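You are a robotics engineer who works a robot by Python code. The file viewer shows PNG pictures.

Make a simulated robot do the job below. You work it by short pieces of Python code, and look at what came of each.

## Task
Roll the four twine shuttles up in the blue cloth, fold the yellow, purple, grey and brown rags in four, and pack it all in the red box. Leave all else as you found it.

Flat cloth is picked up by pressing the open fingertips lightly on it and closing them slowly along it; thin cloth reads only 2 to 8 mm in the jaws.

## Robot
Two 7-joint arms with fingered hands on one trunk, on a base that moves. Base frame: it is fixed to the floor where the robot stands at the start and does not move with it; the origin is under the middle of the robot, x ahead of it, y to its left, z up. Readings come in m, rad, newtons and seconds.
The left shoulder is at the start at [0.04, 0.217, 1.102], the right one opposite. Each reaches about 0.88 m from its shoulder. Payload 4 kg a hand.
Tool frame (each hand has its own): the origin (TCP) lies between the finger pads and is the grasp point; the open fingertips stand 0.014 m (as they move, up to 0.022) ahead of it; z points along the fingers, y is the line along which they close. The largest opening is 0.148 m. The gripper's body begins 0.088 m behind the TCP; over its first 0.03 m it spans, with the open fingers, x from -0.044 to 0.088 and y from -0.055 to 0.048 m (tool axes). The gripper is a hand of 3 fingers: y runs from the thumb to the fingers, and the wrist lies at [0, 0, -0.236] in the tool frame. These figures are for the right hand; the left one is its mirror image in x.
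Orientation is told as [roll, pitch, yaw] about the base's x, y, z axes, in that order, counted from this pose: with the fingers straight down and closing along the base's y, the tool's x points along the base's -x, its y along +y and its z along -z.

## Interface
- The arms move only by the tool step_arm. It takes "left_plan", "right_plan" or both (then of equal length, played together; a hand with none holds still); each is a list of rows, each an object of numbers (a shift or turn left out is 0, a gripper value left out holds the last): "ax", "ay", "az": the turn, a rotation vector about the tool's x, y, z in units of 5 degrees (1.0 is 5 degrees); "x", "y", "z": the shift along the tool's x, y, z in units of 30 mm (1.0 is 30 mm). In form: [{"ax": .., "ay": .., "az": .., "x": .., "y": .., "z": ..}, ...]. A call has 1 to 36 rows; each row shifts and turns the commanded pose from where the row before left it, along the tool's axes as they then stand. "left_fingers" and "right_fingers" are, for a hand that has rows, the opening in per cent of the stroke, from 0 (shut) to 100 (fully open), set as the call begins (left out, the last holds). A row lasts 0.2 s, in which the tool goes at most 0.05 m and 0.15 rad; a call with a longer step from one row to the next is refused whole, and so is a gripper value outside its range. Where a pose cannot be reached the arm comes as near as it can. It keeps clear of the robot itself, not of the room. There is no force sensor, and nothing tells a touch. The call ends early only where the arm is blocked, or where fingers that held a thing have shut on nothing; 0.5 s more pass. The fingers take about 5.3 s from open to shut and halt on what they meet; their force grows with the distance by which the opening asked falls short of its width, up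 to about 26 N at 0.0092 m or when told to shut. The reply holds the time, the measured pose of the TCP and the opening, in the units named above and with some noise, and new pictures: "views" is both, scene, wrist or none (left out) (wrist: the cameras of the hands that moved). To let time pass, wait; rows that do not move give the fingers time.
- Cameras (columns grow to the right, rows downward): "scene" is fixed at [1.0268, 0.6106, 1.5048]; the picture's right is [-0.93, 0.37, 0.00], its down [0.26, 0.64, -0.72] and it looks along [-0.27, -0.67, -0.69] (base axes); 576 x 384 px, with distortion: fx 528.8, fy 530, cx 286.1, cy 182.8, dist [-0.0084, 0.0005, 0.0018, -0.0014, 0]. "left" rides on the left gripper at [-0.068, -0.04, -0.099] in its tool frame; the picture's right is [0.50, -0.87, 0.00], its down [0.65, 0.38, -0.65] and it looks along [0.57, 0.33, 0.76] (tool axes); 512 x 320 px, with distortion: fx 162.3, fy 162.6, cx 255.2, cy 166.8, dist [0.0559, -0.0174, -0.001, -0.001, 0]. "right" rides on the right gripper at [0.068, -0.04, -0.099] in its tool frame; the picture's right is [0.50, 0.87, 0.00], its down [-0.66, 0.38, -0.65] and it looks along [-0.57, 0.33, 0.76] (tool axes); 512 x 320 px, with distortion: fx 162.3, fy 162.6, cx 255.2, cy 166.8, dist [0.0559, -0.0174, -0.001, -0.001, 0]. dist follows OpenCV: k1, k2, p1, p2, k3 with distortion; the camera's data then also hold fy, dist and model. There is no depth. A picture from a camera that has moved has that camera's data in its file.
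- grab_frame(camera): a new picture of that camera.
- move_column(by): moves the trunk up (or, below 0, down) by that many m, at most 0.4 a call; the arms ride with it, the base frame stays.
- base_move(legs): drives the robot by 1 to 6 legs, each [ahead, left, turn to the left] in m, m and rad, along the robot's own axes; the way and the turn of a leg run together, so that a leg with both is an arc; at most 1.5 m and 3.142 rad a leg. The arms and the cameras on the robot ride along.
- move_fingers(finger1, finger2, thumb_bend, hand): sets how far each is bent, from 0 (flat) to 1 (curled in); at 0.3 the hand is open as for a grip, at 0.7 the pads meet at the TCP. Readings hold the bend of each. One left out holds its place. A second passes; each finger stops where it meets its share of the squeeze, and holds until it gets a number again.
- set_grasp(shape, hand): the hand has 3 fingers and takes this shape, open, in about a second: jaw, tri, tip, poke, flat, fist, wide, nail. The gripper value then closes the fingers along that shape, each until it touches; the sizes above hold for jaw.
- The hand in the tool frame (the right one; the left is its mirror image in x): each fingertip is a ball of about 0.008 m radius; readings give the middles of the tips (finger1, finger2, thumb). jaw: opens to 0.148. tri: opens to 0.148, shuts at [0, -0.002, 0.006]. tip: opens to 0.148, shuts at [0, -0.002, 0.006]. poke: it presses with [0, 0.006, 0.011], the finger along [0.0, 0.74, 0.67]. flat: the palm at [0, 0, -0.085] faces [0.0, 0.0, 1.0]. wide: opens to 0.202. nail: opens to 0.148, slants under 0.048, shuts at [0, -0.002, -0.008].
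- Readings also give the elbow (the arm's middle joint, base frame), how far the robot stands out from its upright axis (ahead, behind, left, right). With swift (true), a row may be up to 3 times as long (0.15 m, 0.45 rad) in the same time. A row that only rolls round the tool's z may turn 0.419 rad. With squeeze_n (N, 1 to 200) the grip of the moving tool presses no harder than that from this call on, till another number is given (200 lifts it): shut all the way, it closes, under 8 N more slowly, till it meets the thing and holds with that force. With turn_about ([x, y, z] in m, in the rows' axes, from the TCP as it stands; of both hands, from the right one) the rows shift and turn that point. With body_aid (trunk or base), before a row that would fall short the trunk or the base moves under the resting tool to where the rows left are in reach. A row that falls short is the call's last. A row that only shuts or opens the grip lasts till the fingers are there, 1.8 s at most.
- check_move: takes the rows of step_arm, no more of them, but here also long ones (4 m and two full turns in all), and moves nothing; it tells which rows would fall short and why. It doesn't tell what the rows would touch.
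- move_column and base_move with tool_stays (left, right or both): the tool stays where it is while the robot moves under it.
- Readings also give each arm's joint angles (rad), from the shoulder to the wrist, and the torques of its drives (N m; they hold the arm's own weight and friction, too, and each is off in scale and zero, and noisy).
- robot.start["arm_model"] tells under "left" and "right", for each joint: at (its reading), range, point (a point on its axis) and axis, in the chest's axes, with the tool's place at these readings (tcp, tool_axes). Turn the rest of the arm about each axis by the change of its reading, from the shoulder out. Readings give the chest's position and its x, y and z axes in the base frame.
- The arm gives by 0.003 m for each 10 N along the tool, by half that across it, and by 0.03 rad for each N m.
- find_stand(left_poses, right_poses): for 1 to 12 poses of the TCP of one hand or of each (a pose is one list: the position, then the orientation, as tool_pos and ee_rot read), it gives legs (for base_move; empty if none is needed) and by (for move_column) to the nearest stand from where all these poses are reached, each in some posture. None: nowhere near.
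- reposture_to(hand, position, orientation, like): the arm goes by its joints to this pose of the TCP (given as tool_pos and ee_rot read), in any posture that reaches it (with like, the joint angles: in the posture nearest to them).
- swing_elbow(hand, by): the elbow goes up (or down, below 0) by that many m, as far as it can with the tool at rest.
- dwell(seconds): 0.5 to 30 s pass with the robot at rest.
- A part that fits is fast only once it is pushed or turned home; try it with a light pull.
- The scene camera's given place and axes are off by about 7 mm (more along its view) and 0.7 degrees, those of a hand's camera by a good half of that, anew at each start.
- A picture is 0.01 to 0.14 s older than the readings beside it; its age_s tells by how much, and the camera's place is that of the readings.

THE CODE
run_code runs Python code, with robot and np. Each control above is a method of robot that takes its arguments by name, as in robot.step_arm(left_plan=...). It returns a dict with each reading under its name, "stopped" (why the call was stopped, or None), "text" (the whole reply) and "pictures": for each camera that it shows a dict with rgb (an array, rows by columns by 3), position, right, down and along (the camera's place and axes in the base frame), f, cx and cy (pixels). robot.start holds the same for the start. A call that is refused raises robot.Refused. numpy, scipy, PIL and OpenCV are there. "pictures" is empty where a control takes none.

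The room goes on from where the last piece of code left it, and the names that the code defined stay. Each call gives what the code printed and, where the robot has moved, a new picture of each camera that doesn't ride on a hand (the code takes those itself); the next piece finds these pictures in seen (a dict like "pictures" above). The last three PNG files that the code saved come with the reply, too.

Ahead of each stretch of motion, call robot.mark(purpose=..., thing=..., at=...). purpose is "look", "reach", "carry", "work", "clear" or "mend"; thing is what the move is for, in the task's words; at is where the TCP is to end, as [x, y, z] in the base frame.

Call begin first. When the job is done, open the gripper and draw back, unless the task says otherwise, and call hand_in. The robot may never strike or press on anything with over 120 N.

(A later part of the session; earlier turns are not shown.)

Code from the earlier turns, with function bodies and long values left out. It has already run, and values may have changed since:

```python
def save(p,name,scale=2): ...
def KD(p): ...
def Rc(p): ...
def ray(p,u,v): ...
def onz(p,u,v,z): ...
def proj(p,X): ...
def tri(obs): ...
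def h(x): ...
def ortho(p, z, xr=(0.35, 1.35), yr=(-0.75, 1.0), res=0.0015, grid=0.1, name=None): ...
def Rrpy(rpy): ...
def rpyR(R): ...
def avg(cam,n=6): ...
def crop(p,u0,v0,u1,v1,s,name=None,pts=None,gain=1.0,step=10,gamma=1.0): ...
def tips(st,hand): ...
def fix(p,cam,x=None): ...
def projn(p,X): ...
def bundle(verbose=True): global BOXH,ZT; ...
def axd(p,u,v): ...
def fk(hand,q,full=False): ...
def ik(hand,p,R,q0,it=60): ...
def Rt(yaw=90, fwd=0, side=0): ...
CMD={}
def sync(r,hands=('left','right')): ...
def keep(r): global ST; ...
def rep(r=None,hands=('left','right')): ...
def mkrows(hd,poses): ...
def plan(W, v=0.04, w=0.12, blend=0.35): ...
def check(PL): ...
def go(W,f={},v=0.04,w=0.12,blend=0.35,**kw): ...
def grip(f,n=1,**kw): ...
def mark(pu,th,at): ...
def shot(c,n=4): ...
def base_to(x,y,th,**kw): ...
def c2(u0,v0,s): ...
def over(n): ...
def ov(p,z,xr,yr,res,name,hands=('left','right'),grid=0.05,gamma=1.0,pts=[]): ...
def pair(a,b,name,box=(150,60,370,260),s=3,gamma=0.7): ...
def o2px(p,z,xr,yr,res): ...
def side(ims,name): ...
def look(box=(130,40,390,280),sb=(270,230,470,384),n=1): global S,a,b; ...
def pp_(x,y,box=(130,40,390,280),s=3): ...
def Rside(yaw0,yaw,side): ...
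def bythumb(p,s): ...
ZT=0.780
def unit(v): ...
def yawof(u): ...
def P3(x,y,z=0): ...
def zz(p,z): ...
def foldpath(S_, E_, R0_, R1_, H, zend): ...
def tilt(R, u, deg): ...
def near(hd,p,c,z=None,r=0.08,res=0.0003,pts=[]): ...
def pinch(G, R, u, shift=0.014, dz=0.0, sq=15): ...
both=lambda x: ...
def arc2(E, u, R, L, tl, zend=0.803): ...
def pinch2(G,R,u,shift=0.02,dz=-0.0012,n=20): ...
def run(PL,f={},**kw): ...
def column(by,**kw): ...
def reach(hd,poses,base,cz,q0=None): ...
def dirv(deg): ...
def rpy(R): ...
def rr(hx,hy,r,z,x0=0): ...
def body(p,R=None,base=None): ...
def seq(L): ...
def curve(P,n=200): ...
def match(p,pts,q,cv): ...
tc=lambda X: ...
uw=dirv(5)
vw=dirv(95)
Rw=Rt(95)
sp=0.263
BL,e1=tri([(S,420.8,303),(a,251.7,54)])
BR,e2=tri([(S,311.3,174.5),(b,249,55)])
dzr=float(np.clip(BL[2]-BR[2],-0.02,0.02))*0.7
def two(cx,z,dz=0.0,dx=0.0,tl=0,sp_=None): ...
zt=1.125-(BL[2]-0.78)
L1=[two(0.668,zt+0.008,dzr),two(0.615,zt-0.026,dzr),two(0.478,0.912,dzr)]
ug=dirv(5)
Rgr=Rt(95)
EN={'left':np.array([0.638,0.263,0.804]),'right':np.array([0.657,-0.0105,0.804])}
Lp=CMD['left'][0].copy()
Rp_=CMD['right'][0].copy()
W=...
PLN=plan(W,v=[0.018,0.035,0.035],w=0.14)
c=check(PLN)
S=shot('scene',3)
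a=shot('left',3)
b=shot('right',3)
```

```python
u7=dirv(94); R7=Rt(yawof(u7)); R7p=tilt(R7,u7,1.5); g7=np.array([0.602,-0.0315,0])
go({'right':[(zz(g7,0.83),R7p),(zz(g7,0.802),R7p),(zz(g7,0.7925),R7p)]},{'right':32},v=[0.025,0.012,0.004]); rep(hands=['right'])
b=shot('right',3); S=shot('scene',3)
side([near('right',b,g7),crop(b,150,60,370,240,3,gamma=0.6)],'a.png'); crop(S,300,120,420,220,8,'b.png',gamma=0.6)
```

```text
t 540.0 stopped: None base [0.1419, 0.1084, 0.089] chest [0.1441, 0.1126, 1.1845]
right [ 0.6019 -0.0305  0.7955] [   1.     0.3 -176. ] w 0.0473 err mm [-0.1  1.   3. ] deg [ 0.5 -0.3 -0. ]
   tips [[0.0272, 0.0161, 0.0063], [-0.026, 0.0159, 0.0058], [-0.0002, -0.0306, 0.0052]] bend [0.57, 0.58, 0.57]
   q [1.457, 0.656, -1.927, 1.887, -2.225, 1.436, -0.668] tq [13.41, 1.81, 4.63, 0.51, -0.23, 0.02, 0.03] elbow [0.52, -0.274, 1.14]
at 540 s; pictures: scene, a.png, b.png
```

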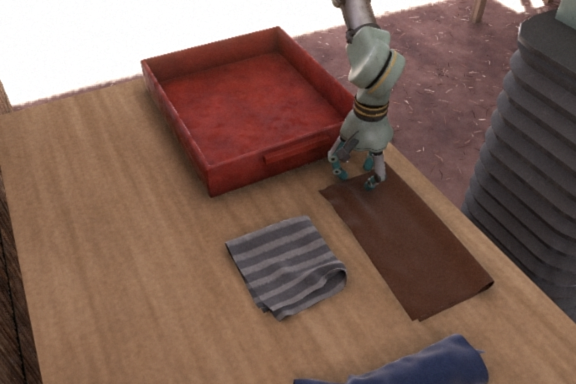

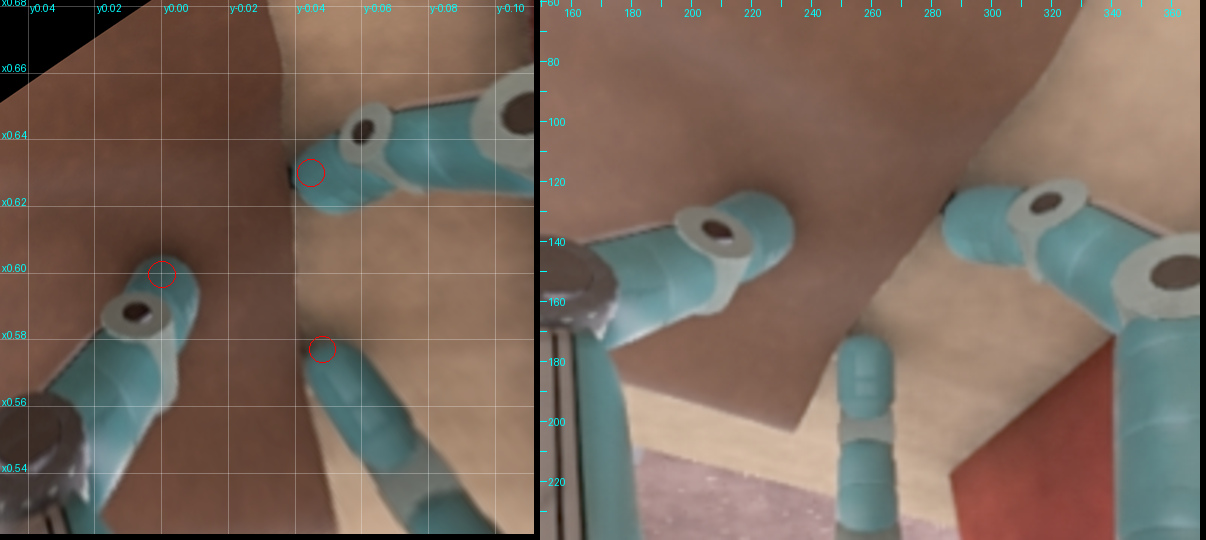

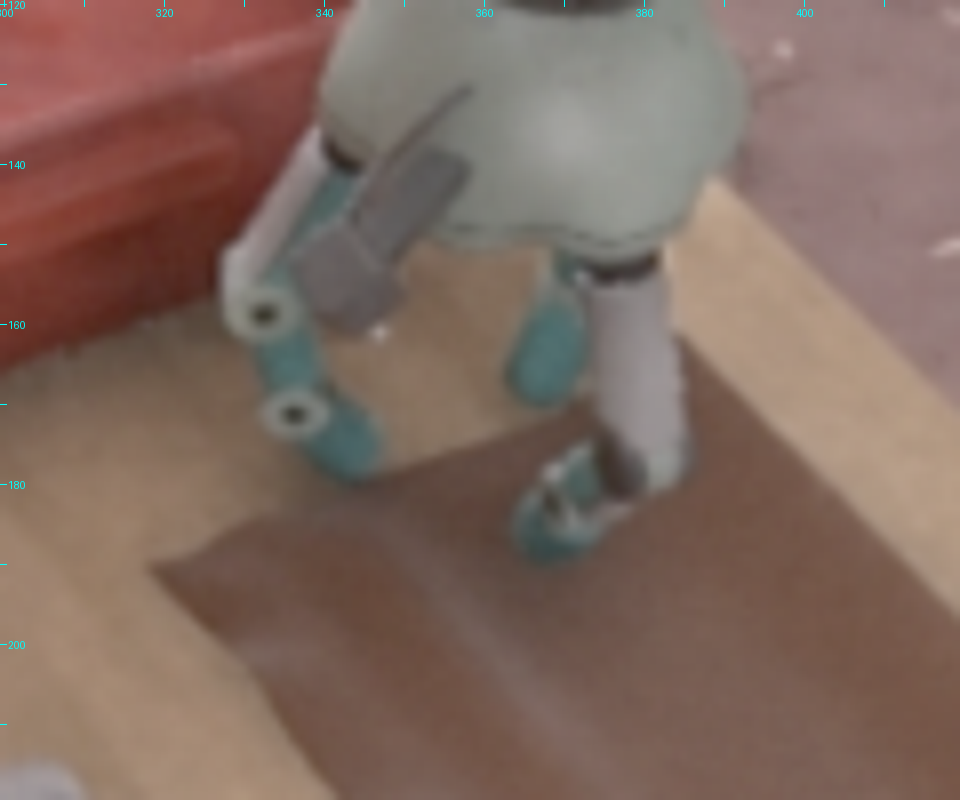

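```python
run(plan({'right':[(zz(g7+0.006*u7,0.7925),R7p)]},v=0.006/13),{'right':0},squeeze_n=6); rep(hands=['right'])
b=shot('right',3); S=shot('scene',3)
side([near('right',b,g7),crop(b,170,70,350,220,4,gamma=0.6)],'a.png'); crop(S,300,120,420,220,8,'b.png',gamma=0.6)
```

```text
t 545.0 stopped: None base [0.1419, 0.1084, 0.089] chest [0.1444, 0.112, 1.1844]
right [ 0.6027 -0.0261  0.7959] [   1.4    0.3 -176.3] w 0.0123 err mm [ 1.1 -0.6  3.4] deg [ 0.1 -0.3 -0.3]
   tips [[0.0052, -0.0011, 0.0067], [-0.0058, 0.0014, 0.0068], [0.0005, -0.0219, 0.0041]] bend [0.71, 0.71, 0.61]
   q [1.459, 0.639, -1.927, 1.881, -2.229, 1.449, -0.656] tq [12.29, -1.17, 5.4, 1.65, 0.33, -0.67, -0.06] elbow [0.523, -0.268, 1.14]
at 545 s; pictures: scene, a.png, b.png
```

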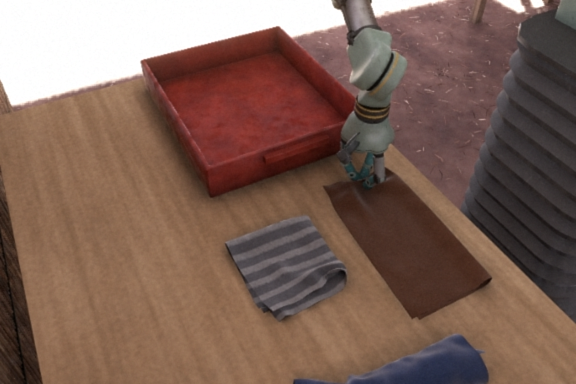

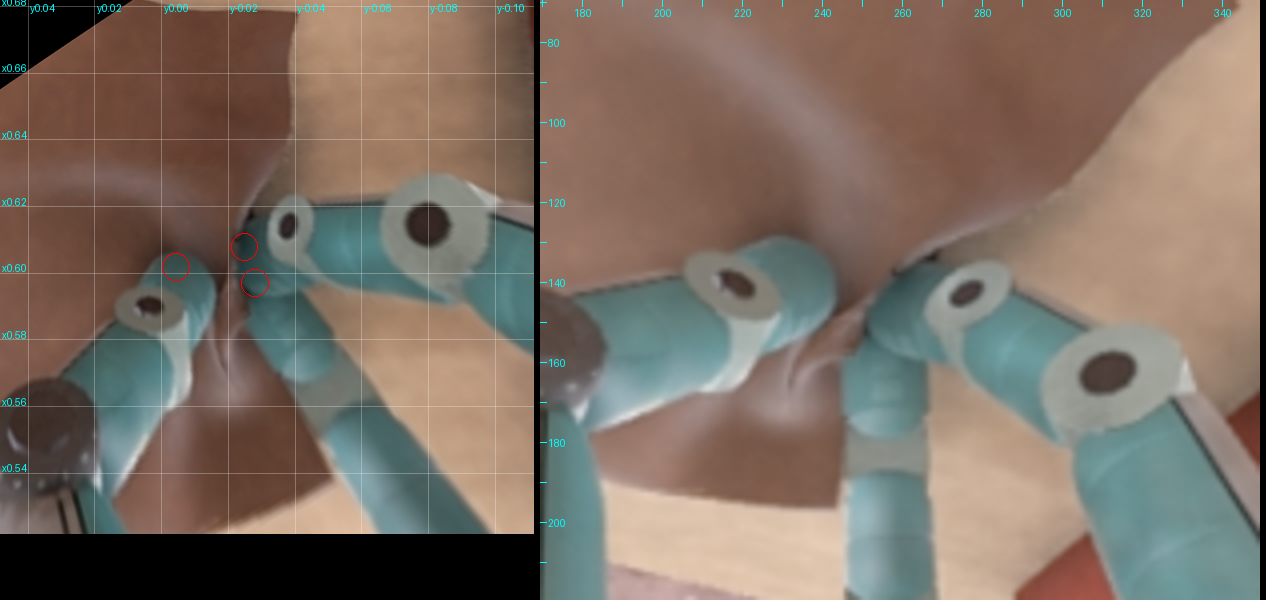

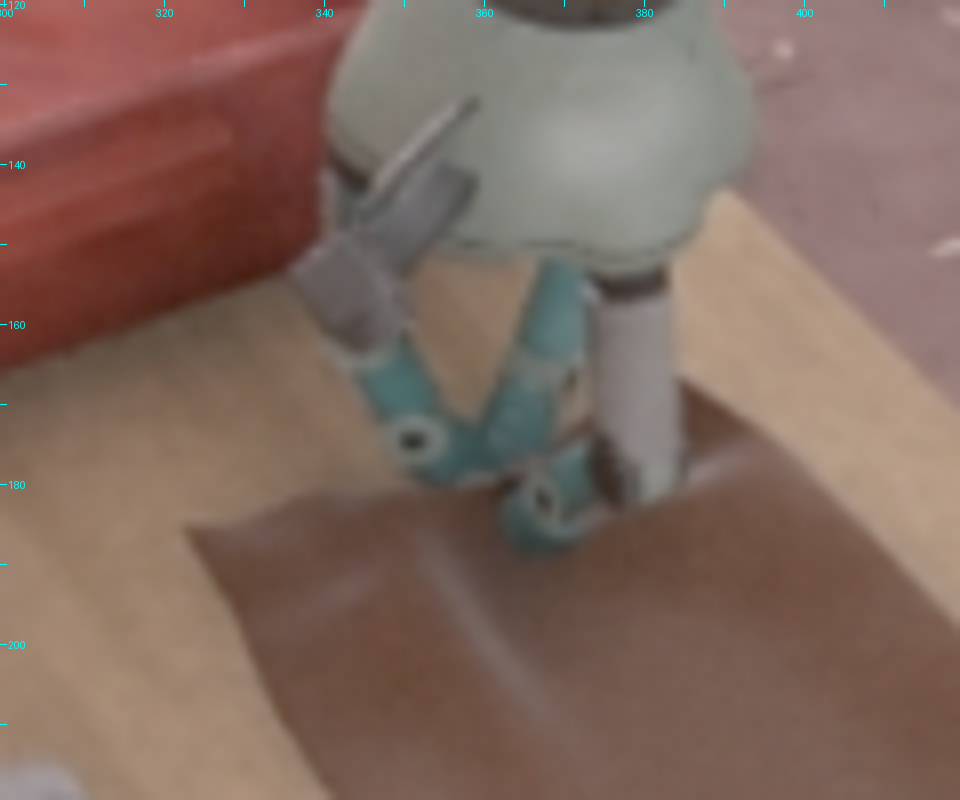

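```python
grip({'right':0},squeeze_n=15); rep(hands=['right'])
mark('work','brown rag',[0.588,0.21,0.806])
p0=CMD['right'][0].copy()
go({'right':[(zz(p0,0.806),R7p),(zz(p0+0.01*u7,0.845),tilt(R7,u7,3))]},v=[0.007,0.016])
S=shot('scene',2); b=shot('right',2)
side([crop(S,300,110,520,340,4,gamma=0.6),crop(b,150,30,370,260,4,gamma=0.6)],'a.png'); rep(hands=['right'])
```

```text
t 545.8 stopped: None base [0.1419, 0.1085, 0.089] chest [0.1446, 0.1121, 1.1844]
right [ 0.6028 -0.0251  0.7954] [   1.3    0.3 -176.3] w 0.0105 err mm [1.2 0.4 2.9] deg [ 0.2 -0.3 -0.3]
   tips [[0.0039, -0.0023, 0.0055], [-0.006, -0.0015, 0.006], [0.0006, -0.0181, 0.0031]] bend [0.72, 0.71, 0.62]
   q [1.459, 0.637, -1.927, 1.881, -2.229, 1.447, -0.654] tq [12.94, 0.13, 5.03, 1.99, 0.27, -0.41, -0.04] elbow [0.523, -0.268, 1.14]
t 548.1 stopped: None base [0.1419, 0.1084, 0.089] chest [0.1455, 0.1123, 1.1844]
right [ 0.601  -0.0161  0.8437] [   2.8   -0.2 -176.2] w 0.0098 err mm [ 0.1 -0.6 -1.3] deg [ 0.2  0.2 -0.2]
   tips [[0.004, -0.0034, 0.0072], [-0.0063, -0.0008, 0.0074], [0.0006, -0.0181, 0.0031]] bend [0.72, 0.71, 0.62]
   q [1.562, 0.62, -1.909, 1.934, -2.171, 1.548, -0.661] tq [17.01, 0.96, 6.72, 1.28, 0.1, -0.01, -0.08] elbow [0.529, -0.261, 1.172]
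at 549 s; pictures: scene, a.png
```

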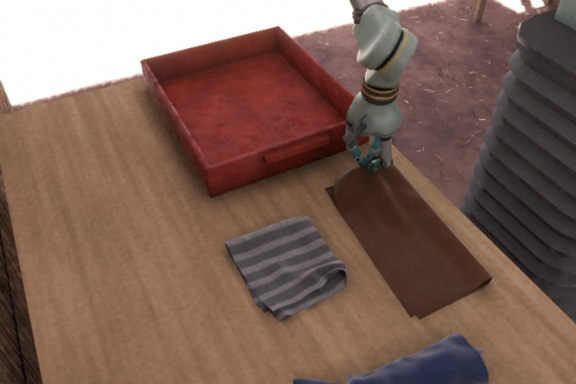

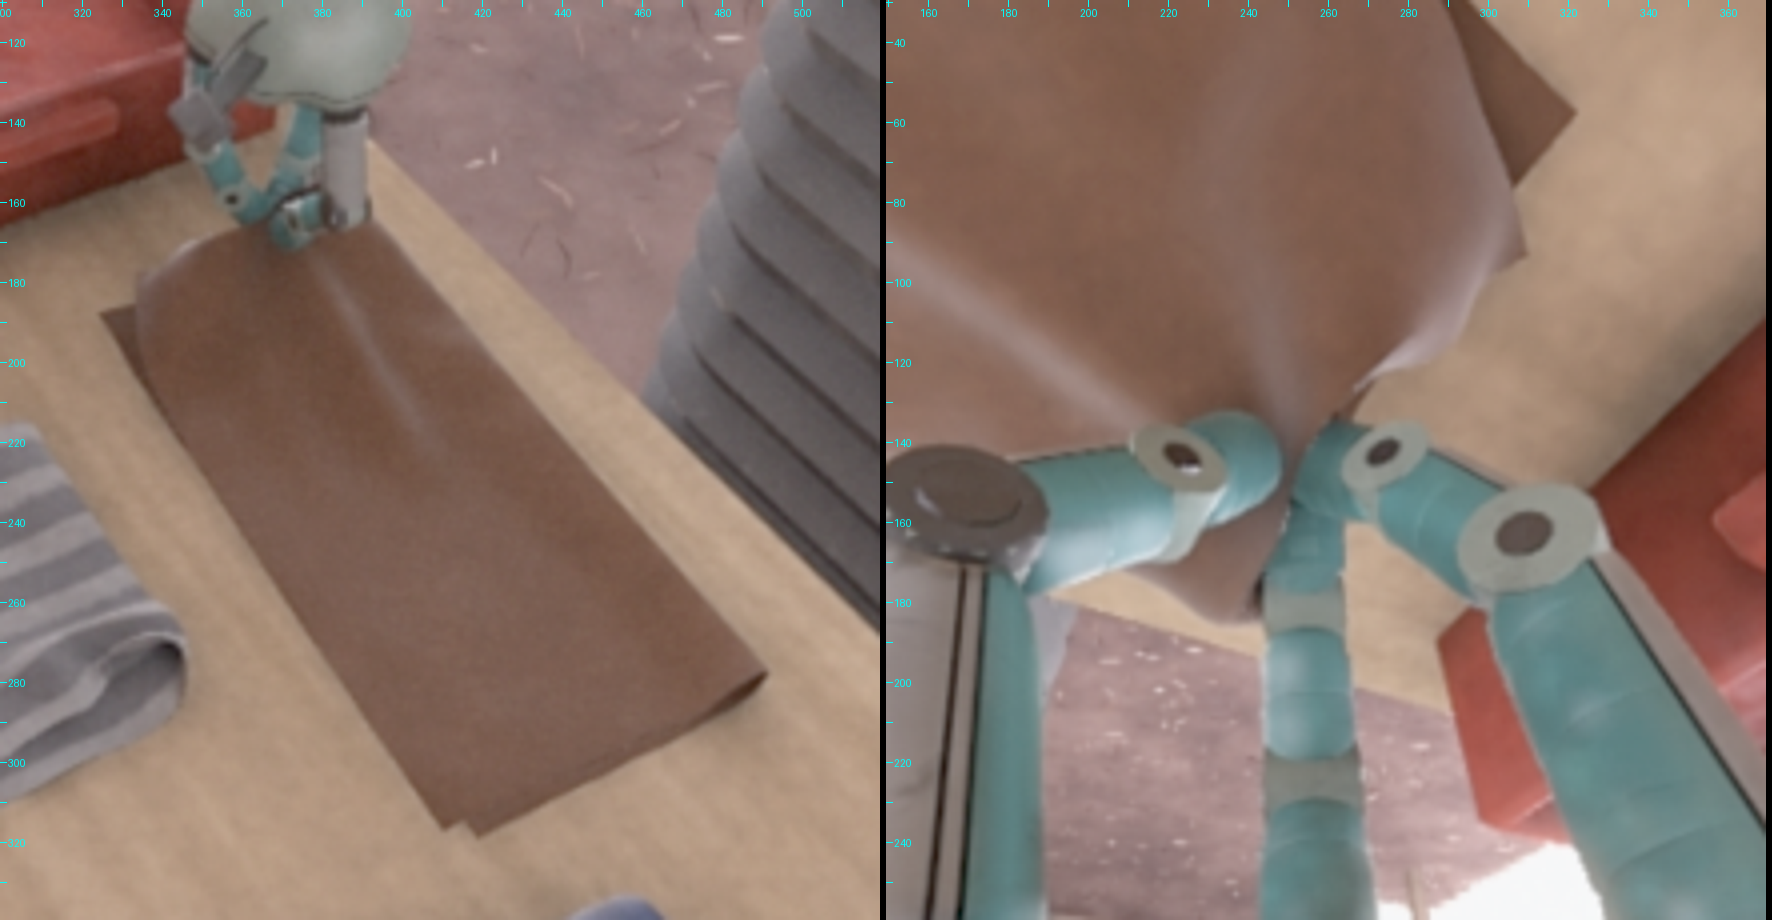

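```python
mark('mend','brown rag',[0.602,-0.03,0.792])
go({'right':[(zz(p0-0.002*u7,0.803),R7p)]},v=0.014)
go({'right':[(zz(p0-0.008*u7,0.806),R7p)]},{'right':40},v=0.0007)
rep(hands=['right'])
b=shot('right',3); S=shot('scene',3)
side([near('right',b,g7),crop(b,150,60,370,240,3,gamma=0.6)],'a.png'); crop(S,300,120,420,220,8,'b.png',gamma=0.6)
```

```text
t 554.7 stopped: None base [0.1419, 0.1084, 0.089] chest [0.1455, 0.1122, 1.1844]
right [ 0.6026 -0.0343  0.8049] [   1.5    0.3 -176.2] w 0.0588 err mm [ 0.5 -0.8 -1.1] deg [ 0.  -0.3 -0.2]
   tips [[0.0328, 0.0194, 0.0063], [-0.0321, 0.0191, 0.0056], [-0.0002, -0.0382, 0.0063]] bend [0.54, 0.54, 0.54]
   q [1.482, 0.665, -1.929, 1.906, -2.222, 1.459, -0.668] tq [16.83, 1.26, 6.58, 2.04, 0.12, -0.06, -0.02] elbow [0.519, -0.276, 1.148]
at 555 s; pictures: scene, a.png, b.png
```

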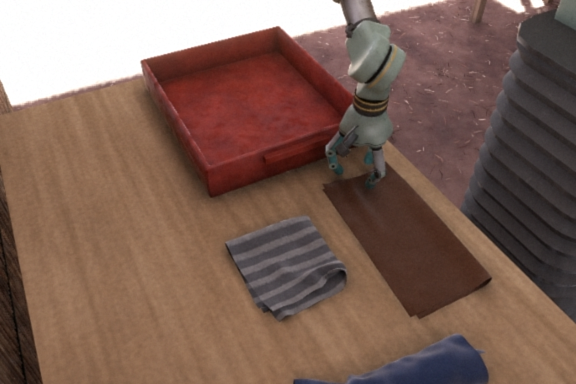

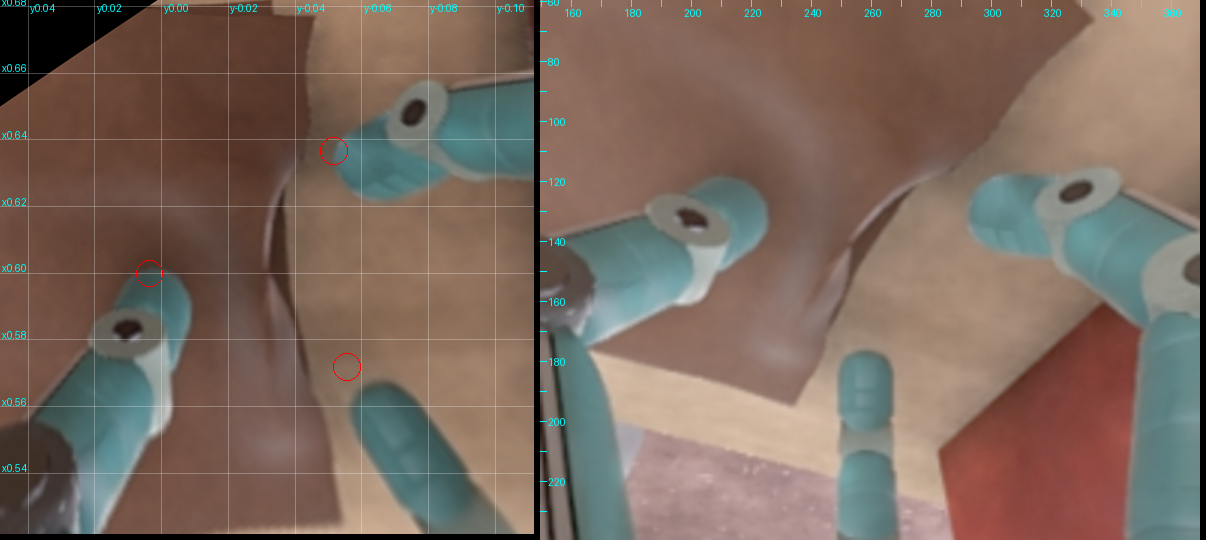

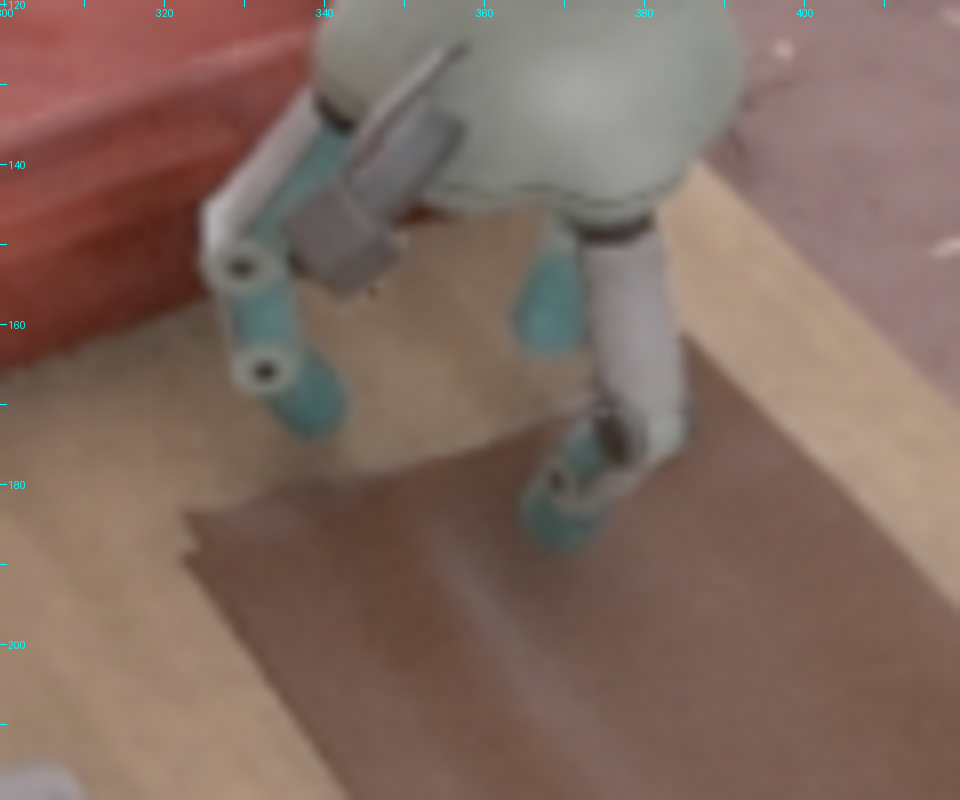

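```python
g7=np.array([0.602,-0.029,0]); R7p=tilt(R7,u7,0.2)
go({'right':[(zz(g7,0.80),R7p),(zz(g7,0.7912),R7p)]},v=0.004); rep(hands=['right'])
run(plan({'right':[(zz(g7+0.005*u7,0.7912),R7p)]},v=0.005/16),{'right':0},squeeze_n=8); rep(hands=['right'])
b=shot('right',3); S=shot('scene',3)
side([near('right',b,g7),crop(b,170,70,350,220,4,gamma=0.6)],'a.png'); crop(S,300,120,420,220,8,'b.png',gamma=0.6)
```

```text
t 556.0 stopped: None base [0.1419, 0.1084, 0.089] chest [0.1445, 0.1123, 1.1845]
right [ 0.6027 -0.0288  0.7952] [  -0.1    0.1 -176.3] w 0.0592 err mm [0.7 0.2 4. ] deg [ 0.3 -0.1 -0.3]
   tips [[0.0328, 0.0194, 0.0063], [-0.0321, 0.0191, 0.0056], [-0.0004, -0.0368, 0.006]] bend [0.54, 0.54, 0.54]
   q [1.45, 0.663, -1.915, 1.883, -2.215, 1.424, -0.674] tq [12.81, 0.89, 4.81, 1.08, 0.03, -0.14, -0.06] elbow [0.518, -0.276, 1.138]
t 562.6 stopped: None base [0.1419, 0.1084, 0.089] chest [0.1445, 0.1119, 1.1844]
right [ 0.6032 -0.0262  0.7951] [   0.3    0.1 -176.4] w 0.0136 err mm [ 1.5 -2.2  3.9] deg [-0.1 -0.1 -0.4]
   tips [[0.0032, -0.0026, 0.0067], [-0.0069, 0.0008, 0.0063], [0.0, -0.021, 0.0036]] bend [0.72, 0.71, 0.61]
   q [1.45, 0.651, -1.916, 1.878, -2.218, 1.433, -0.668] tq [12.77, -1.12, 5.53, 2.09, 0.17, -0.85, 0.04] elbow [0.52, -0.272, 1.138]
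at 563 s; pictures: scene, a.png, b.png
```

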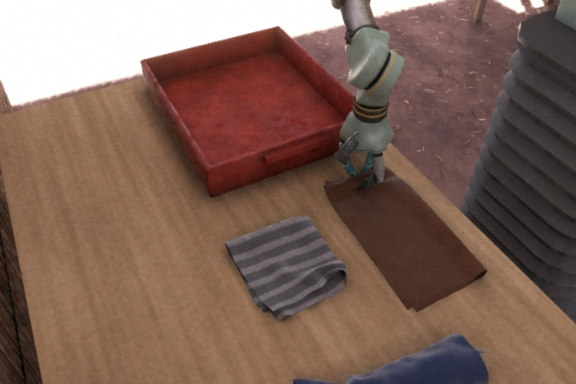

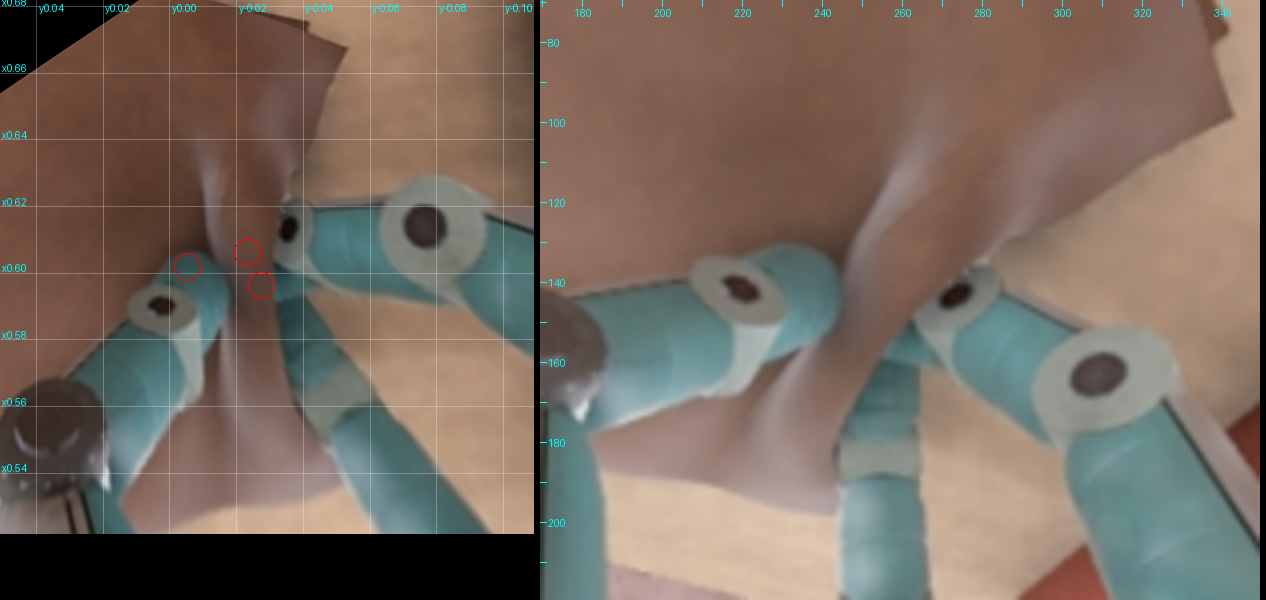

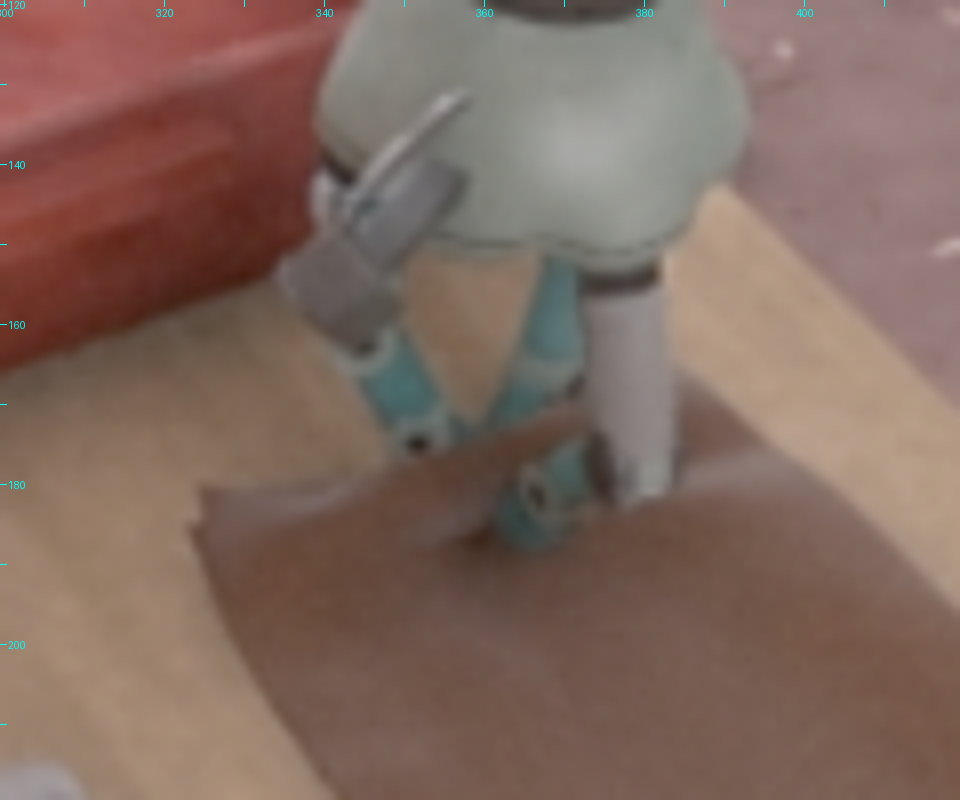

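```python
grip({'right':0},squeeze_n=15); rep(hands=['right'])
mark('work','brown rag',[0.588,0.21,0.806])
p0=CMD['right'][0].copy()
go({'right':[(zz(p0,0.806),R7p),(zz(p0+0.01*u7,0.845),tilt(R7,u7,3))]},v=[0.007,0.016])
S=shot('scene',2); b=shot('right',2)
side([crop(S,300,110,520,340,4,gamma=0.6),crop(b,150,30,370,260,4,gamma=0.6)],'a.png'); rep(hands=['right'])
```

```text
t 563.2 stopped: None base [0.1419, 0.1084, 0.089] chest [0.1445, 0.1119, 1.1844]
right [ 0.6032 -0.0259  0.7952] [   0.3    0.2 -176.4] w 0.0123 err mm [ 1.5 -1.9  4. ] deg [-0.1 -0.2 -0.4]
   tips [[0.0029, -0.003, 0.0059], [-0.0072, -0.0009, 0.0065], [0.0, -0.0204, 0.0027]] bend [0.72, 0.71, 0.61]
   q [1.45, 0.651, -1.916, 1.878, -2.218, 1.433, -0.667] tq [12.5, -0.92, 5.37, 2.15, 0.31, -0.77, -0.01] elbow [0.52, -0.272, 1.138]
t 564.8 stopped: None base [0.1419, 0.1085, 0.089] chest [0.1455, 0.1123, 1.1844]
right [ 0.6007 -0.015   0.8444] [   2.9   -0.2 -176.3] w 0.0109 err mm [-0.3 -1.  -0.6] deg [ 0.1  0.2 -0.3]
   tips [[0.0029, -0.003, 0.0059], [-0.0067, -0.0019, 0.0063], [0.0005, -0.0198, 0.0047]] bend [0.72, 0.71, 0.62]
   q [1.562, 0.616, -1.908, 1.934, -2.171, 1.552, -0.66] tq [17.42, 0.79, 7.01, 1.42, 0.2, 0.14, -0.07] elbow [0.529, -0.26, 1.172]
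at 565 s; pictures: scene, a.png
```

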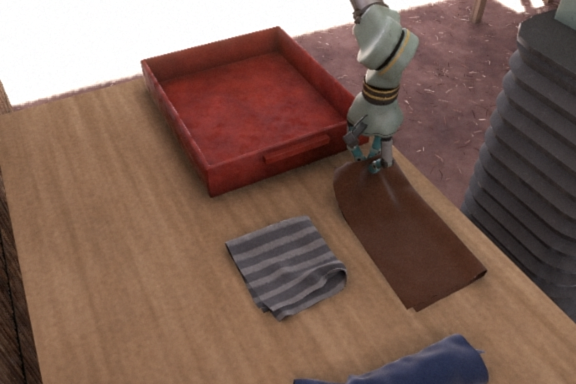

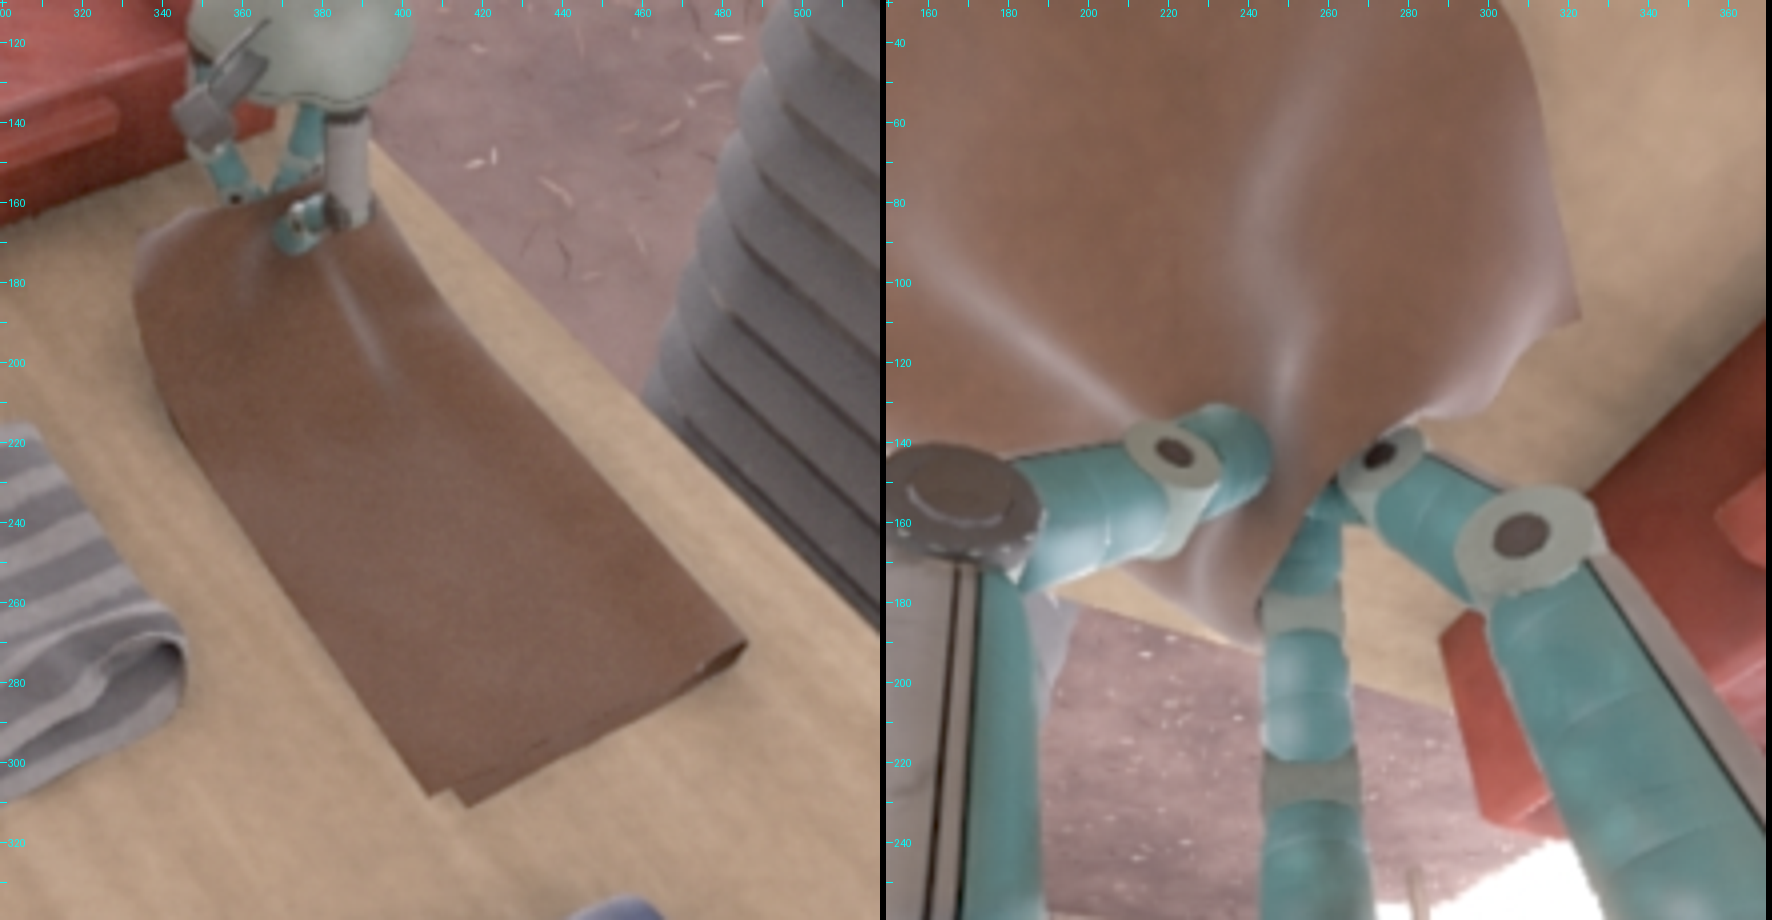

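```python
go({'right':[(zz(p0+0.035*u7,0.875),tilt(R7,u7,7)),(zz(p0+0.075*u7,0.895),tilt(R7,u7,12))]},v=0.02)
S=shot('scene',2); b=shot('right',2)
side([crop(S,300,110,520,340,4,gamma=0.6),crop(b,150,30,370,260,4,gamma=0.6)],'a.png'); rep(hands=['right'])
ov(S,ZT+0.003,(0.45,0.75),(-0.08,0.36),0.0005,'c.png',gamma=0.6)
```

```text
t 566.5 stopped: None base [0.1419, 0.1085, 0.089] chest [0.1456, 0.113, 1.1844]
right [0.5966 0.05   0.8941] [  11.9    0.2 -176.2] w 0.0109 err mm [ 0.2 -0.8 -0.9] deg [ 0.1 -0.2 -0.2]
   tips [[0.0029, -0.003, 0.0059], [-0.0067, -0.0019, 0.0063], [0.0005, -0.0198, 0.0047]] bend [0.72, 0.71, 0.62]
   q [1.681, 0.349, -1.911, 1.855, -2.115, 1.752, -0.599] tq [18.52, 0.22, 7.11, 0.73, 0.06, 0.09, -0.04] elbow [0.559, -0.168, 1.214]
at 567 s; pictures: scene, a.png, c.png
```

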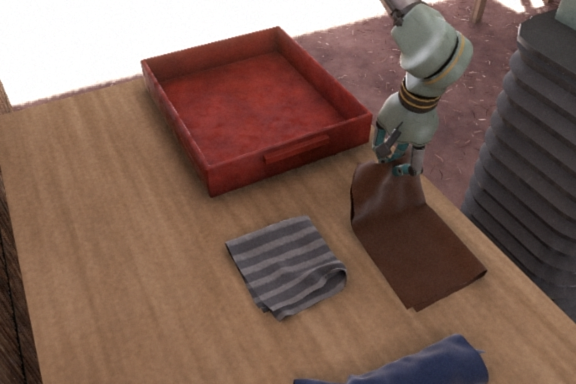

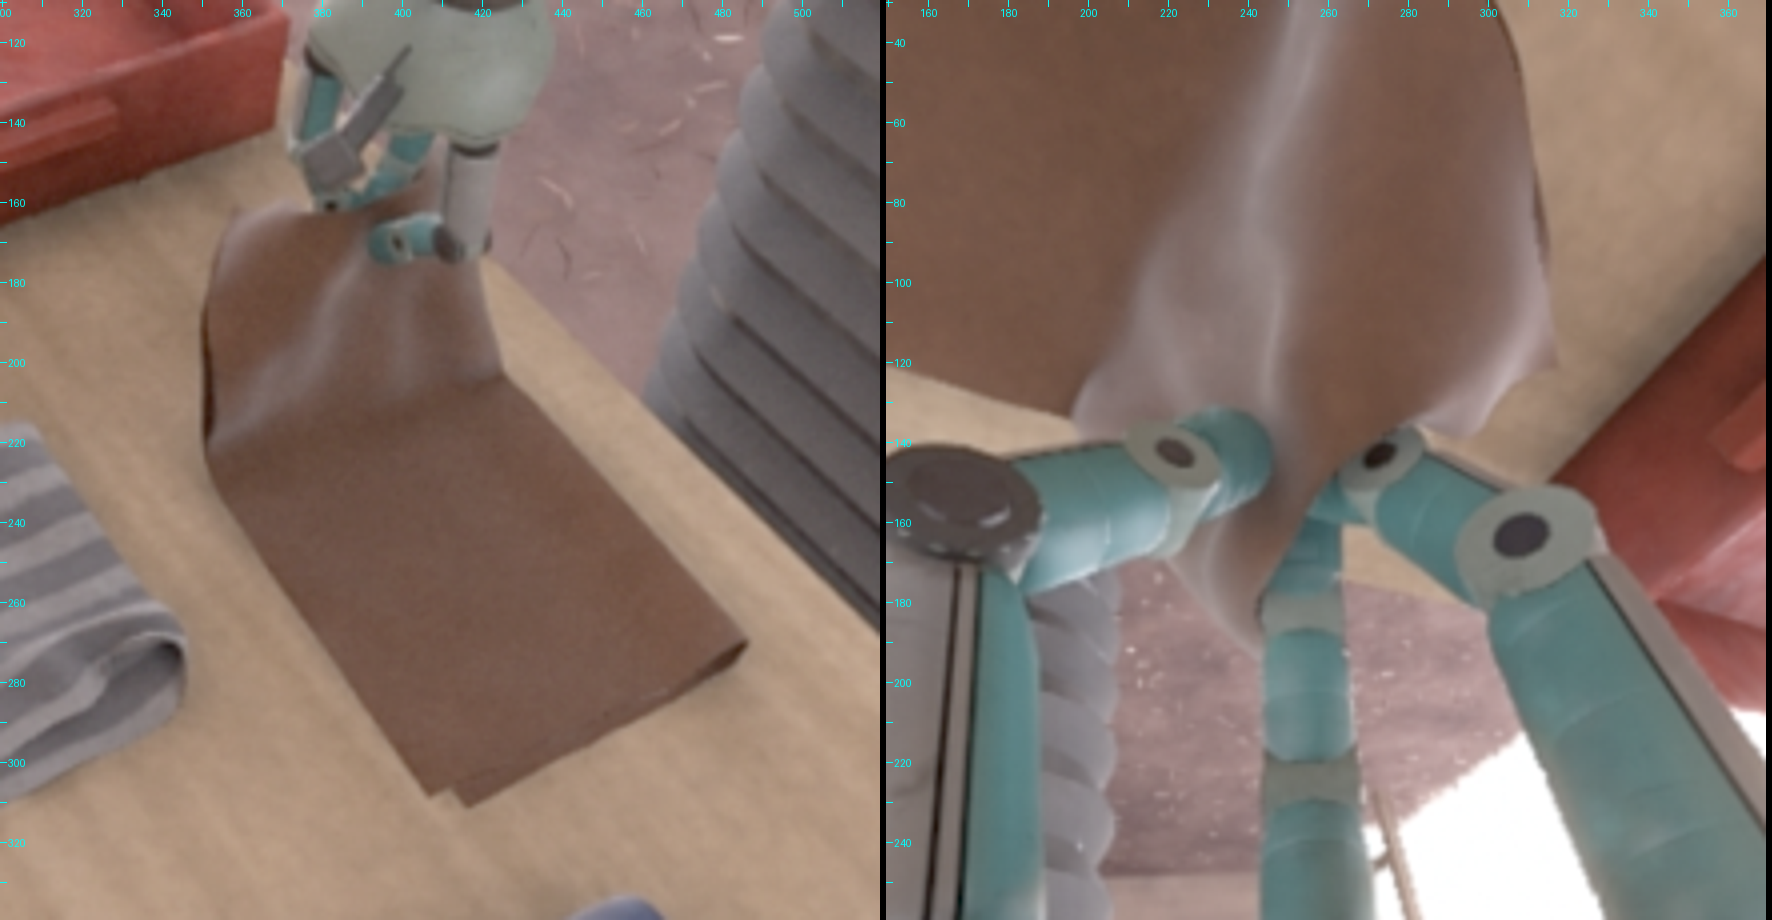

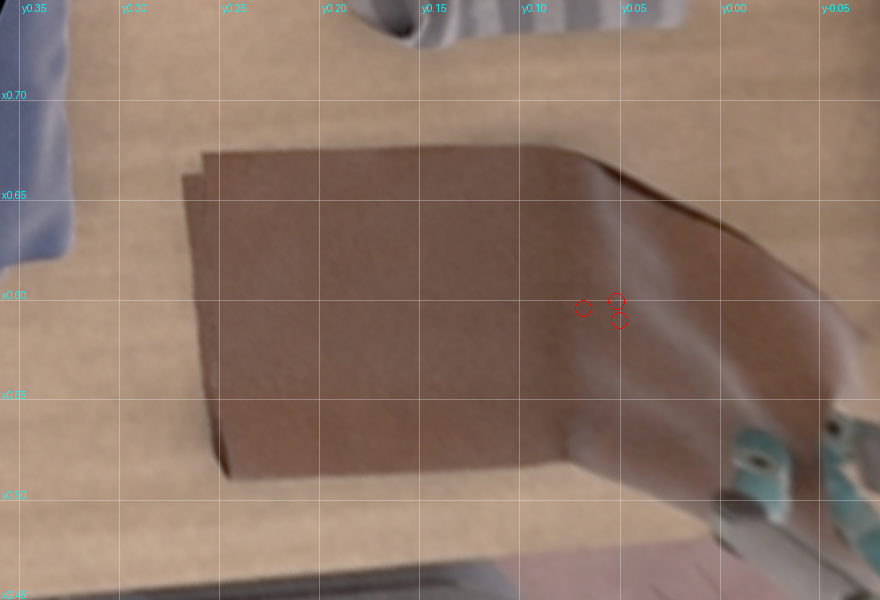

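```python
u7=dirv(93); E7=np.array([0.587,0.211,0.806])
go({'right':[(zz(E7-0.125*u7,0.912),tilt(R7,u7,18)),(zz(E7-0.085*u7,0.898),tilt(R7,u7,22)),(zz(E7-0.035*u7,0.855),tilt(R7,u7,24)),(zz(E7-0.008*u7,0.82),tilt(R7,u7,20)),(E7,tilt(R7,u7,13))]},v=0.02); rep(hands=['right'])
b0=shot('right',2); S0=shot('scene',2)
go({'right':[(E7,tilt(R7,u7,3))]},{'right':25},w=0.028)
b=shot('right',3); S=shot('scene',3)
side([crop(b0,140,20,400,240,3,gamma=0.6),crop(b,140,20,400,240,3,gamma=0.6)],'a.png'); side([crop(S0,350,200,500,330,5,gamma=0.6),crop(S,350,200,500,330,5,gamma=0.6)],'b.png')
ov(b,ZT+0.01,(0.47,0.73),(0.04,0.32),0.0004,'c.png',gamma=0.6)
```

```text
t 569.7 stopped: None base [0.1419, 0.1084, 0.089] chest [0.1456, 0.1134, 1.1853]
right [0.5883 0.2105 0.8057] [  12.9    0.  -176.1] w 0.0109 err mm [ 1.3 -0.5 -0.3] deg [ 0.1 -0.2 -0.1]
   tips [[0.0029, -0.003, 0.0059], [-0.0061, -0.0006, 0.0077], [0.0005, -0.0198, 0.0047]] bend [0.72, 0.71, 0.62]
   q [1.464, -0.119, -1.93, 1.332, -2.143, 1.719, -0.595] tq [17.83, 0.01, 6.83, 1.2, 0.05, 0.01, 0.07] elbow [0.548, 0.0009, 1.137]
at 572 s; pictures: scene, a.png, b.png, c.png
```

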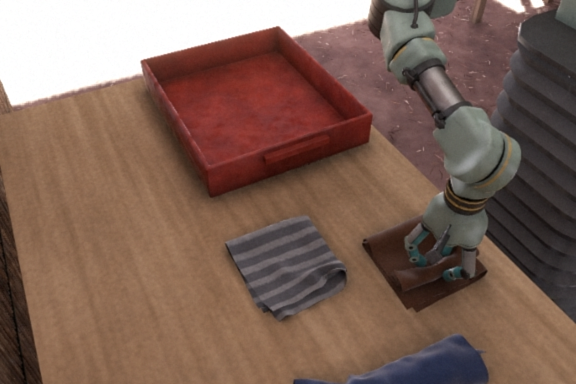

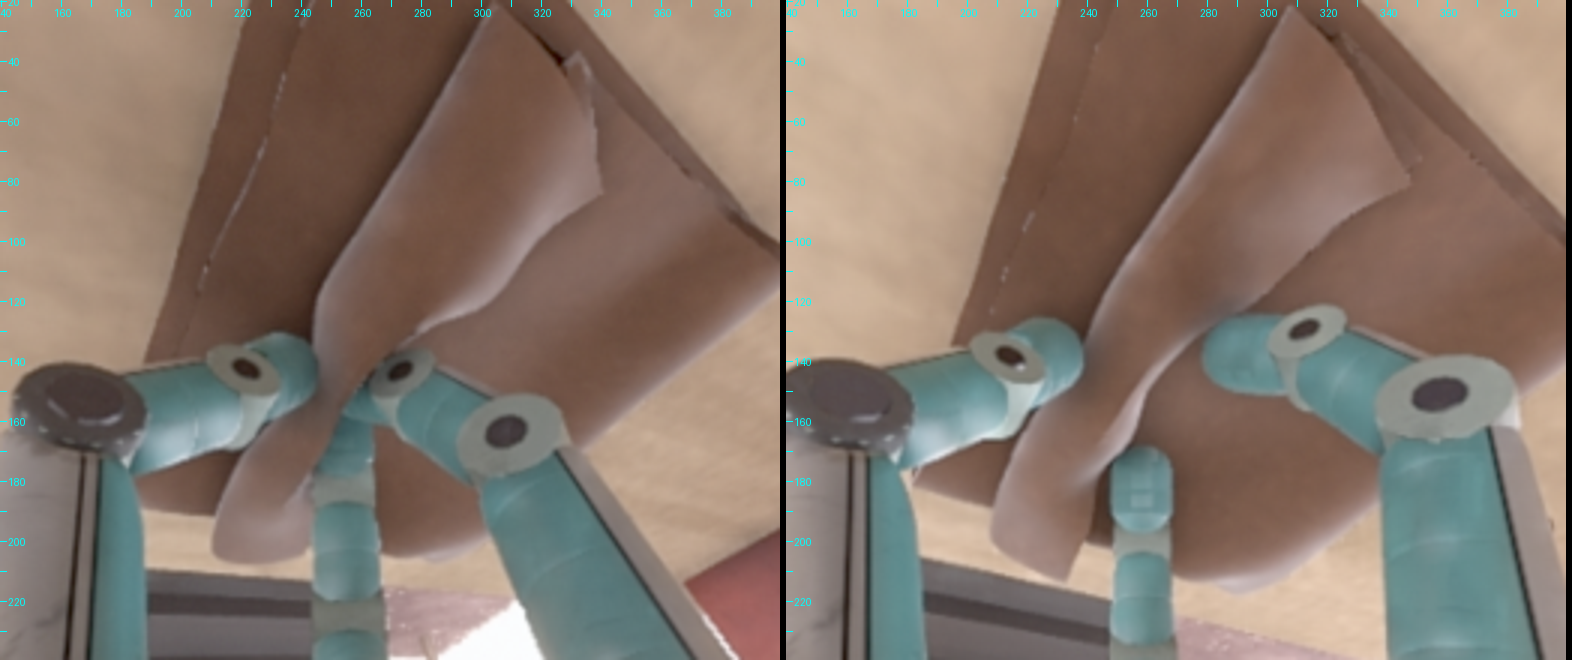

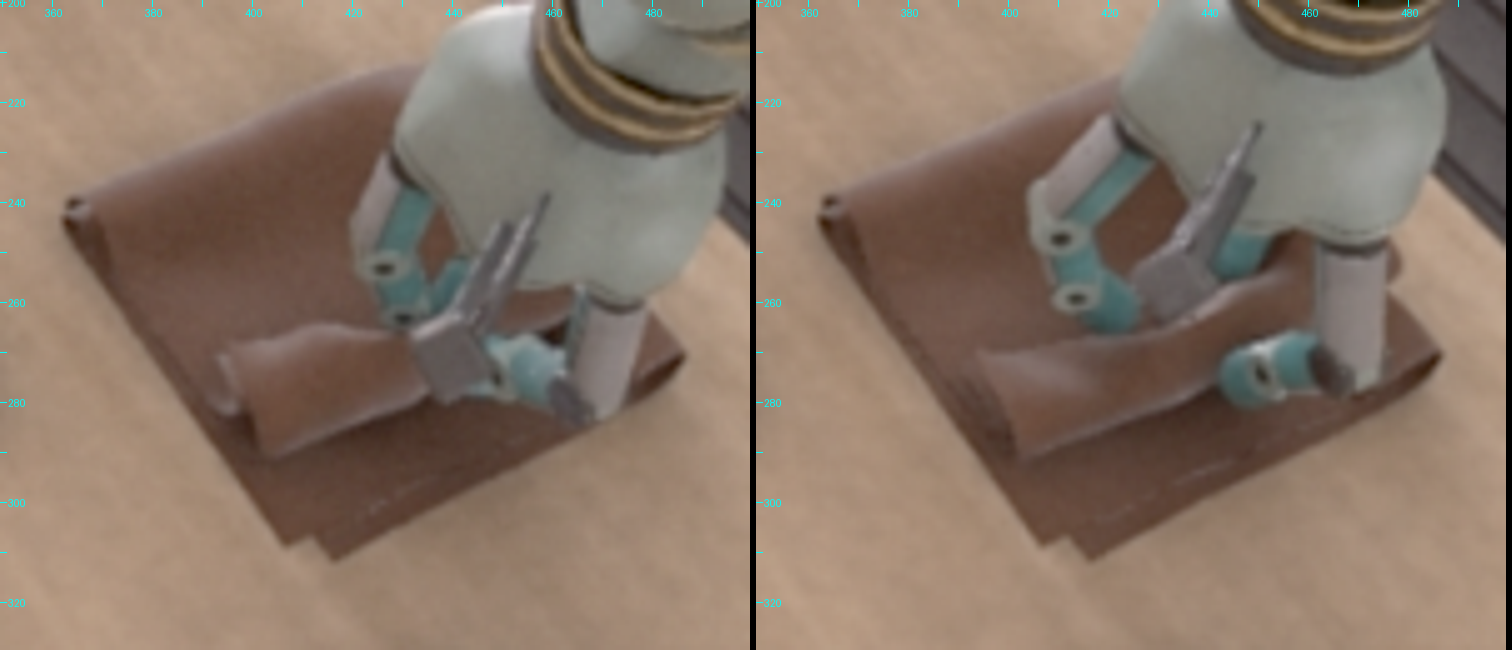

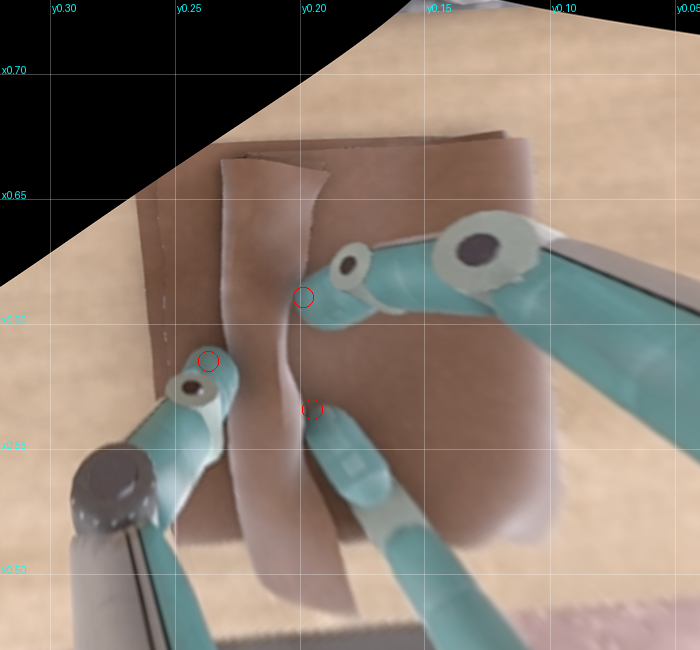

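```python
go({'right':[(np.array([0.589,0.206,0.8035]),tilt(R7,u7,-3))]},{'right':52},v=0.001,w=0.02)
p0=CMD['right'][0].copy()
go({'right':[(zz(p0+0.025*u7,0.8035),tilt(R7,u7,-5)),(zz(p0+0.05*u7,0.807),tilt(R7,u7,-8)),(zz(p0+0.07*u7,0.815),tilt(R7,u7,-10)),(zz(p0+0.078*u7,0.85),tilt(R7,u7,-8))]},v=[0.008,0.008,0.008,0.014])
b=shot('right',2); S=shot('scene',2)
crop(b,140,20,460,260,3,'a.png',gamma=0.6); crop(S,340,200,520,360,5,'b.png',gamma=0.6)
ov(b,ZT+0.01,(0.47,0.73),(0.04,0.32),0.0004,'c.png',gamma=0.6)
```

```text
at 576 s; pictures: scene, a.png, b.png, c.png
```

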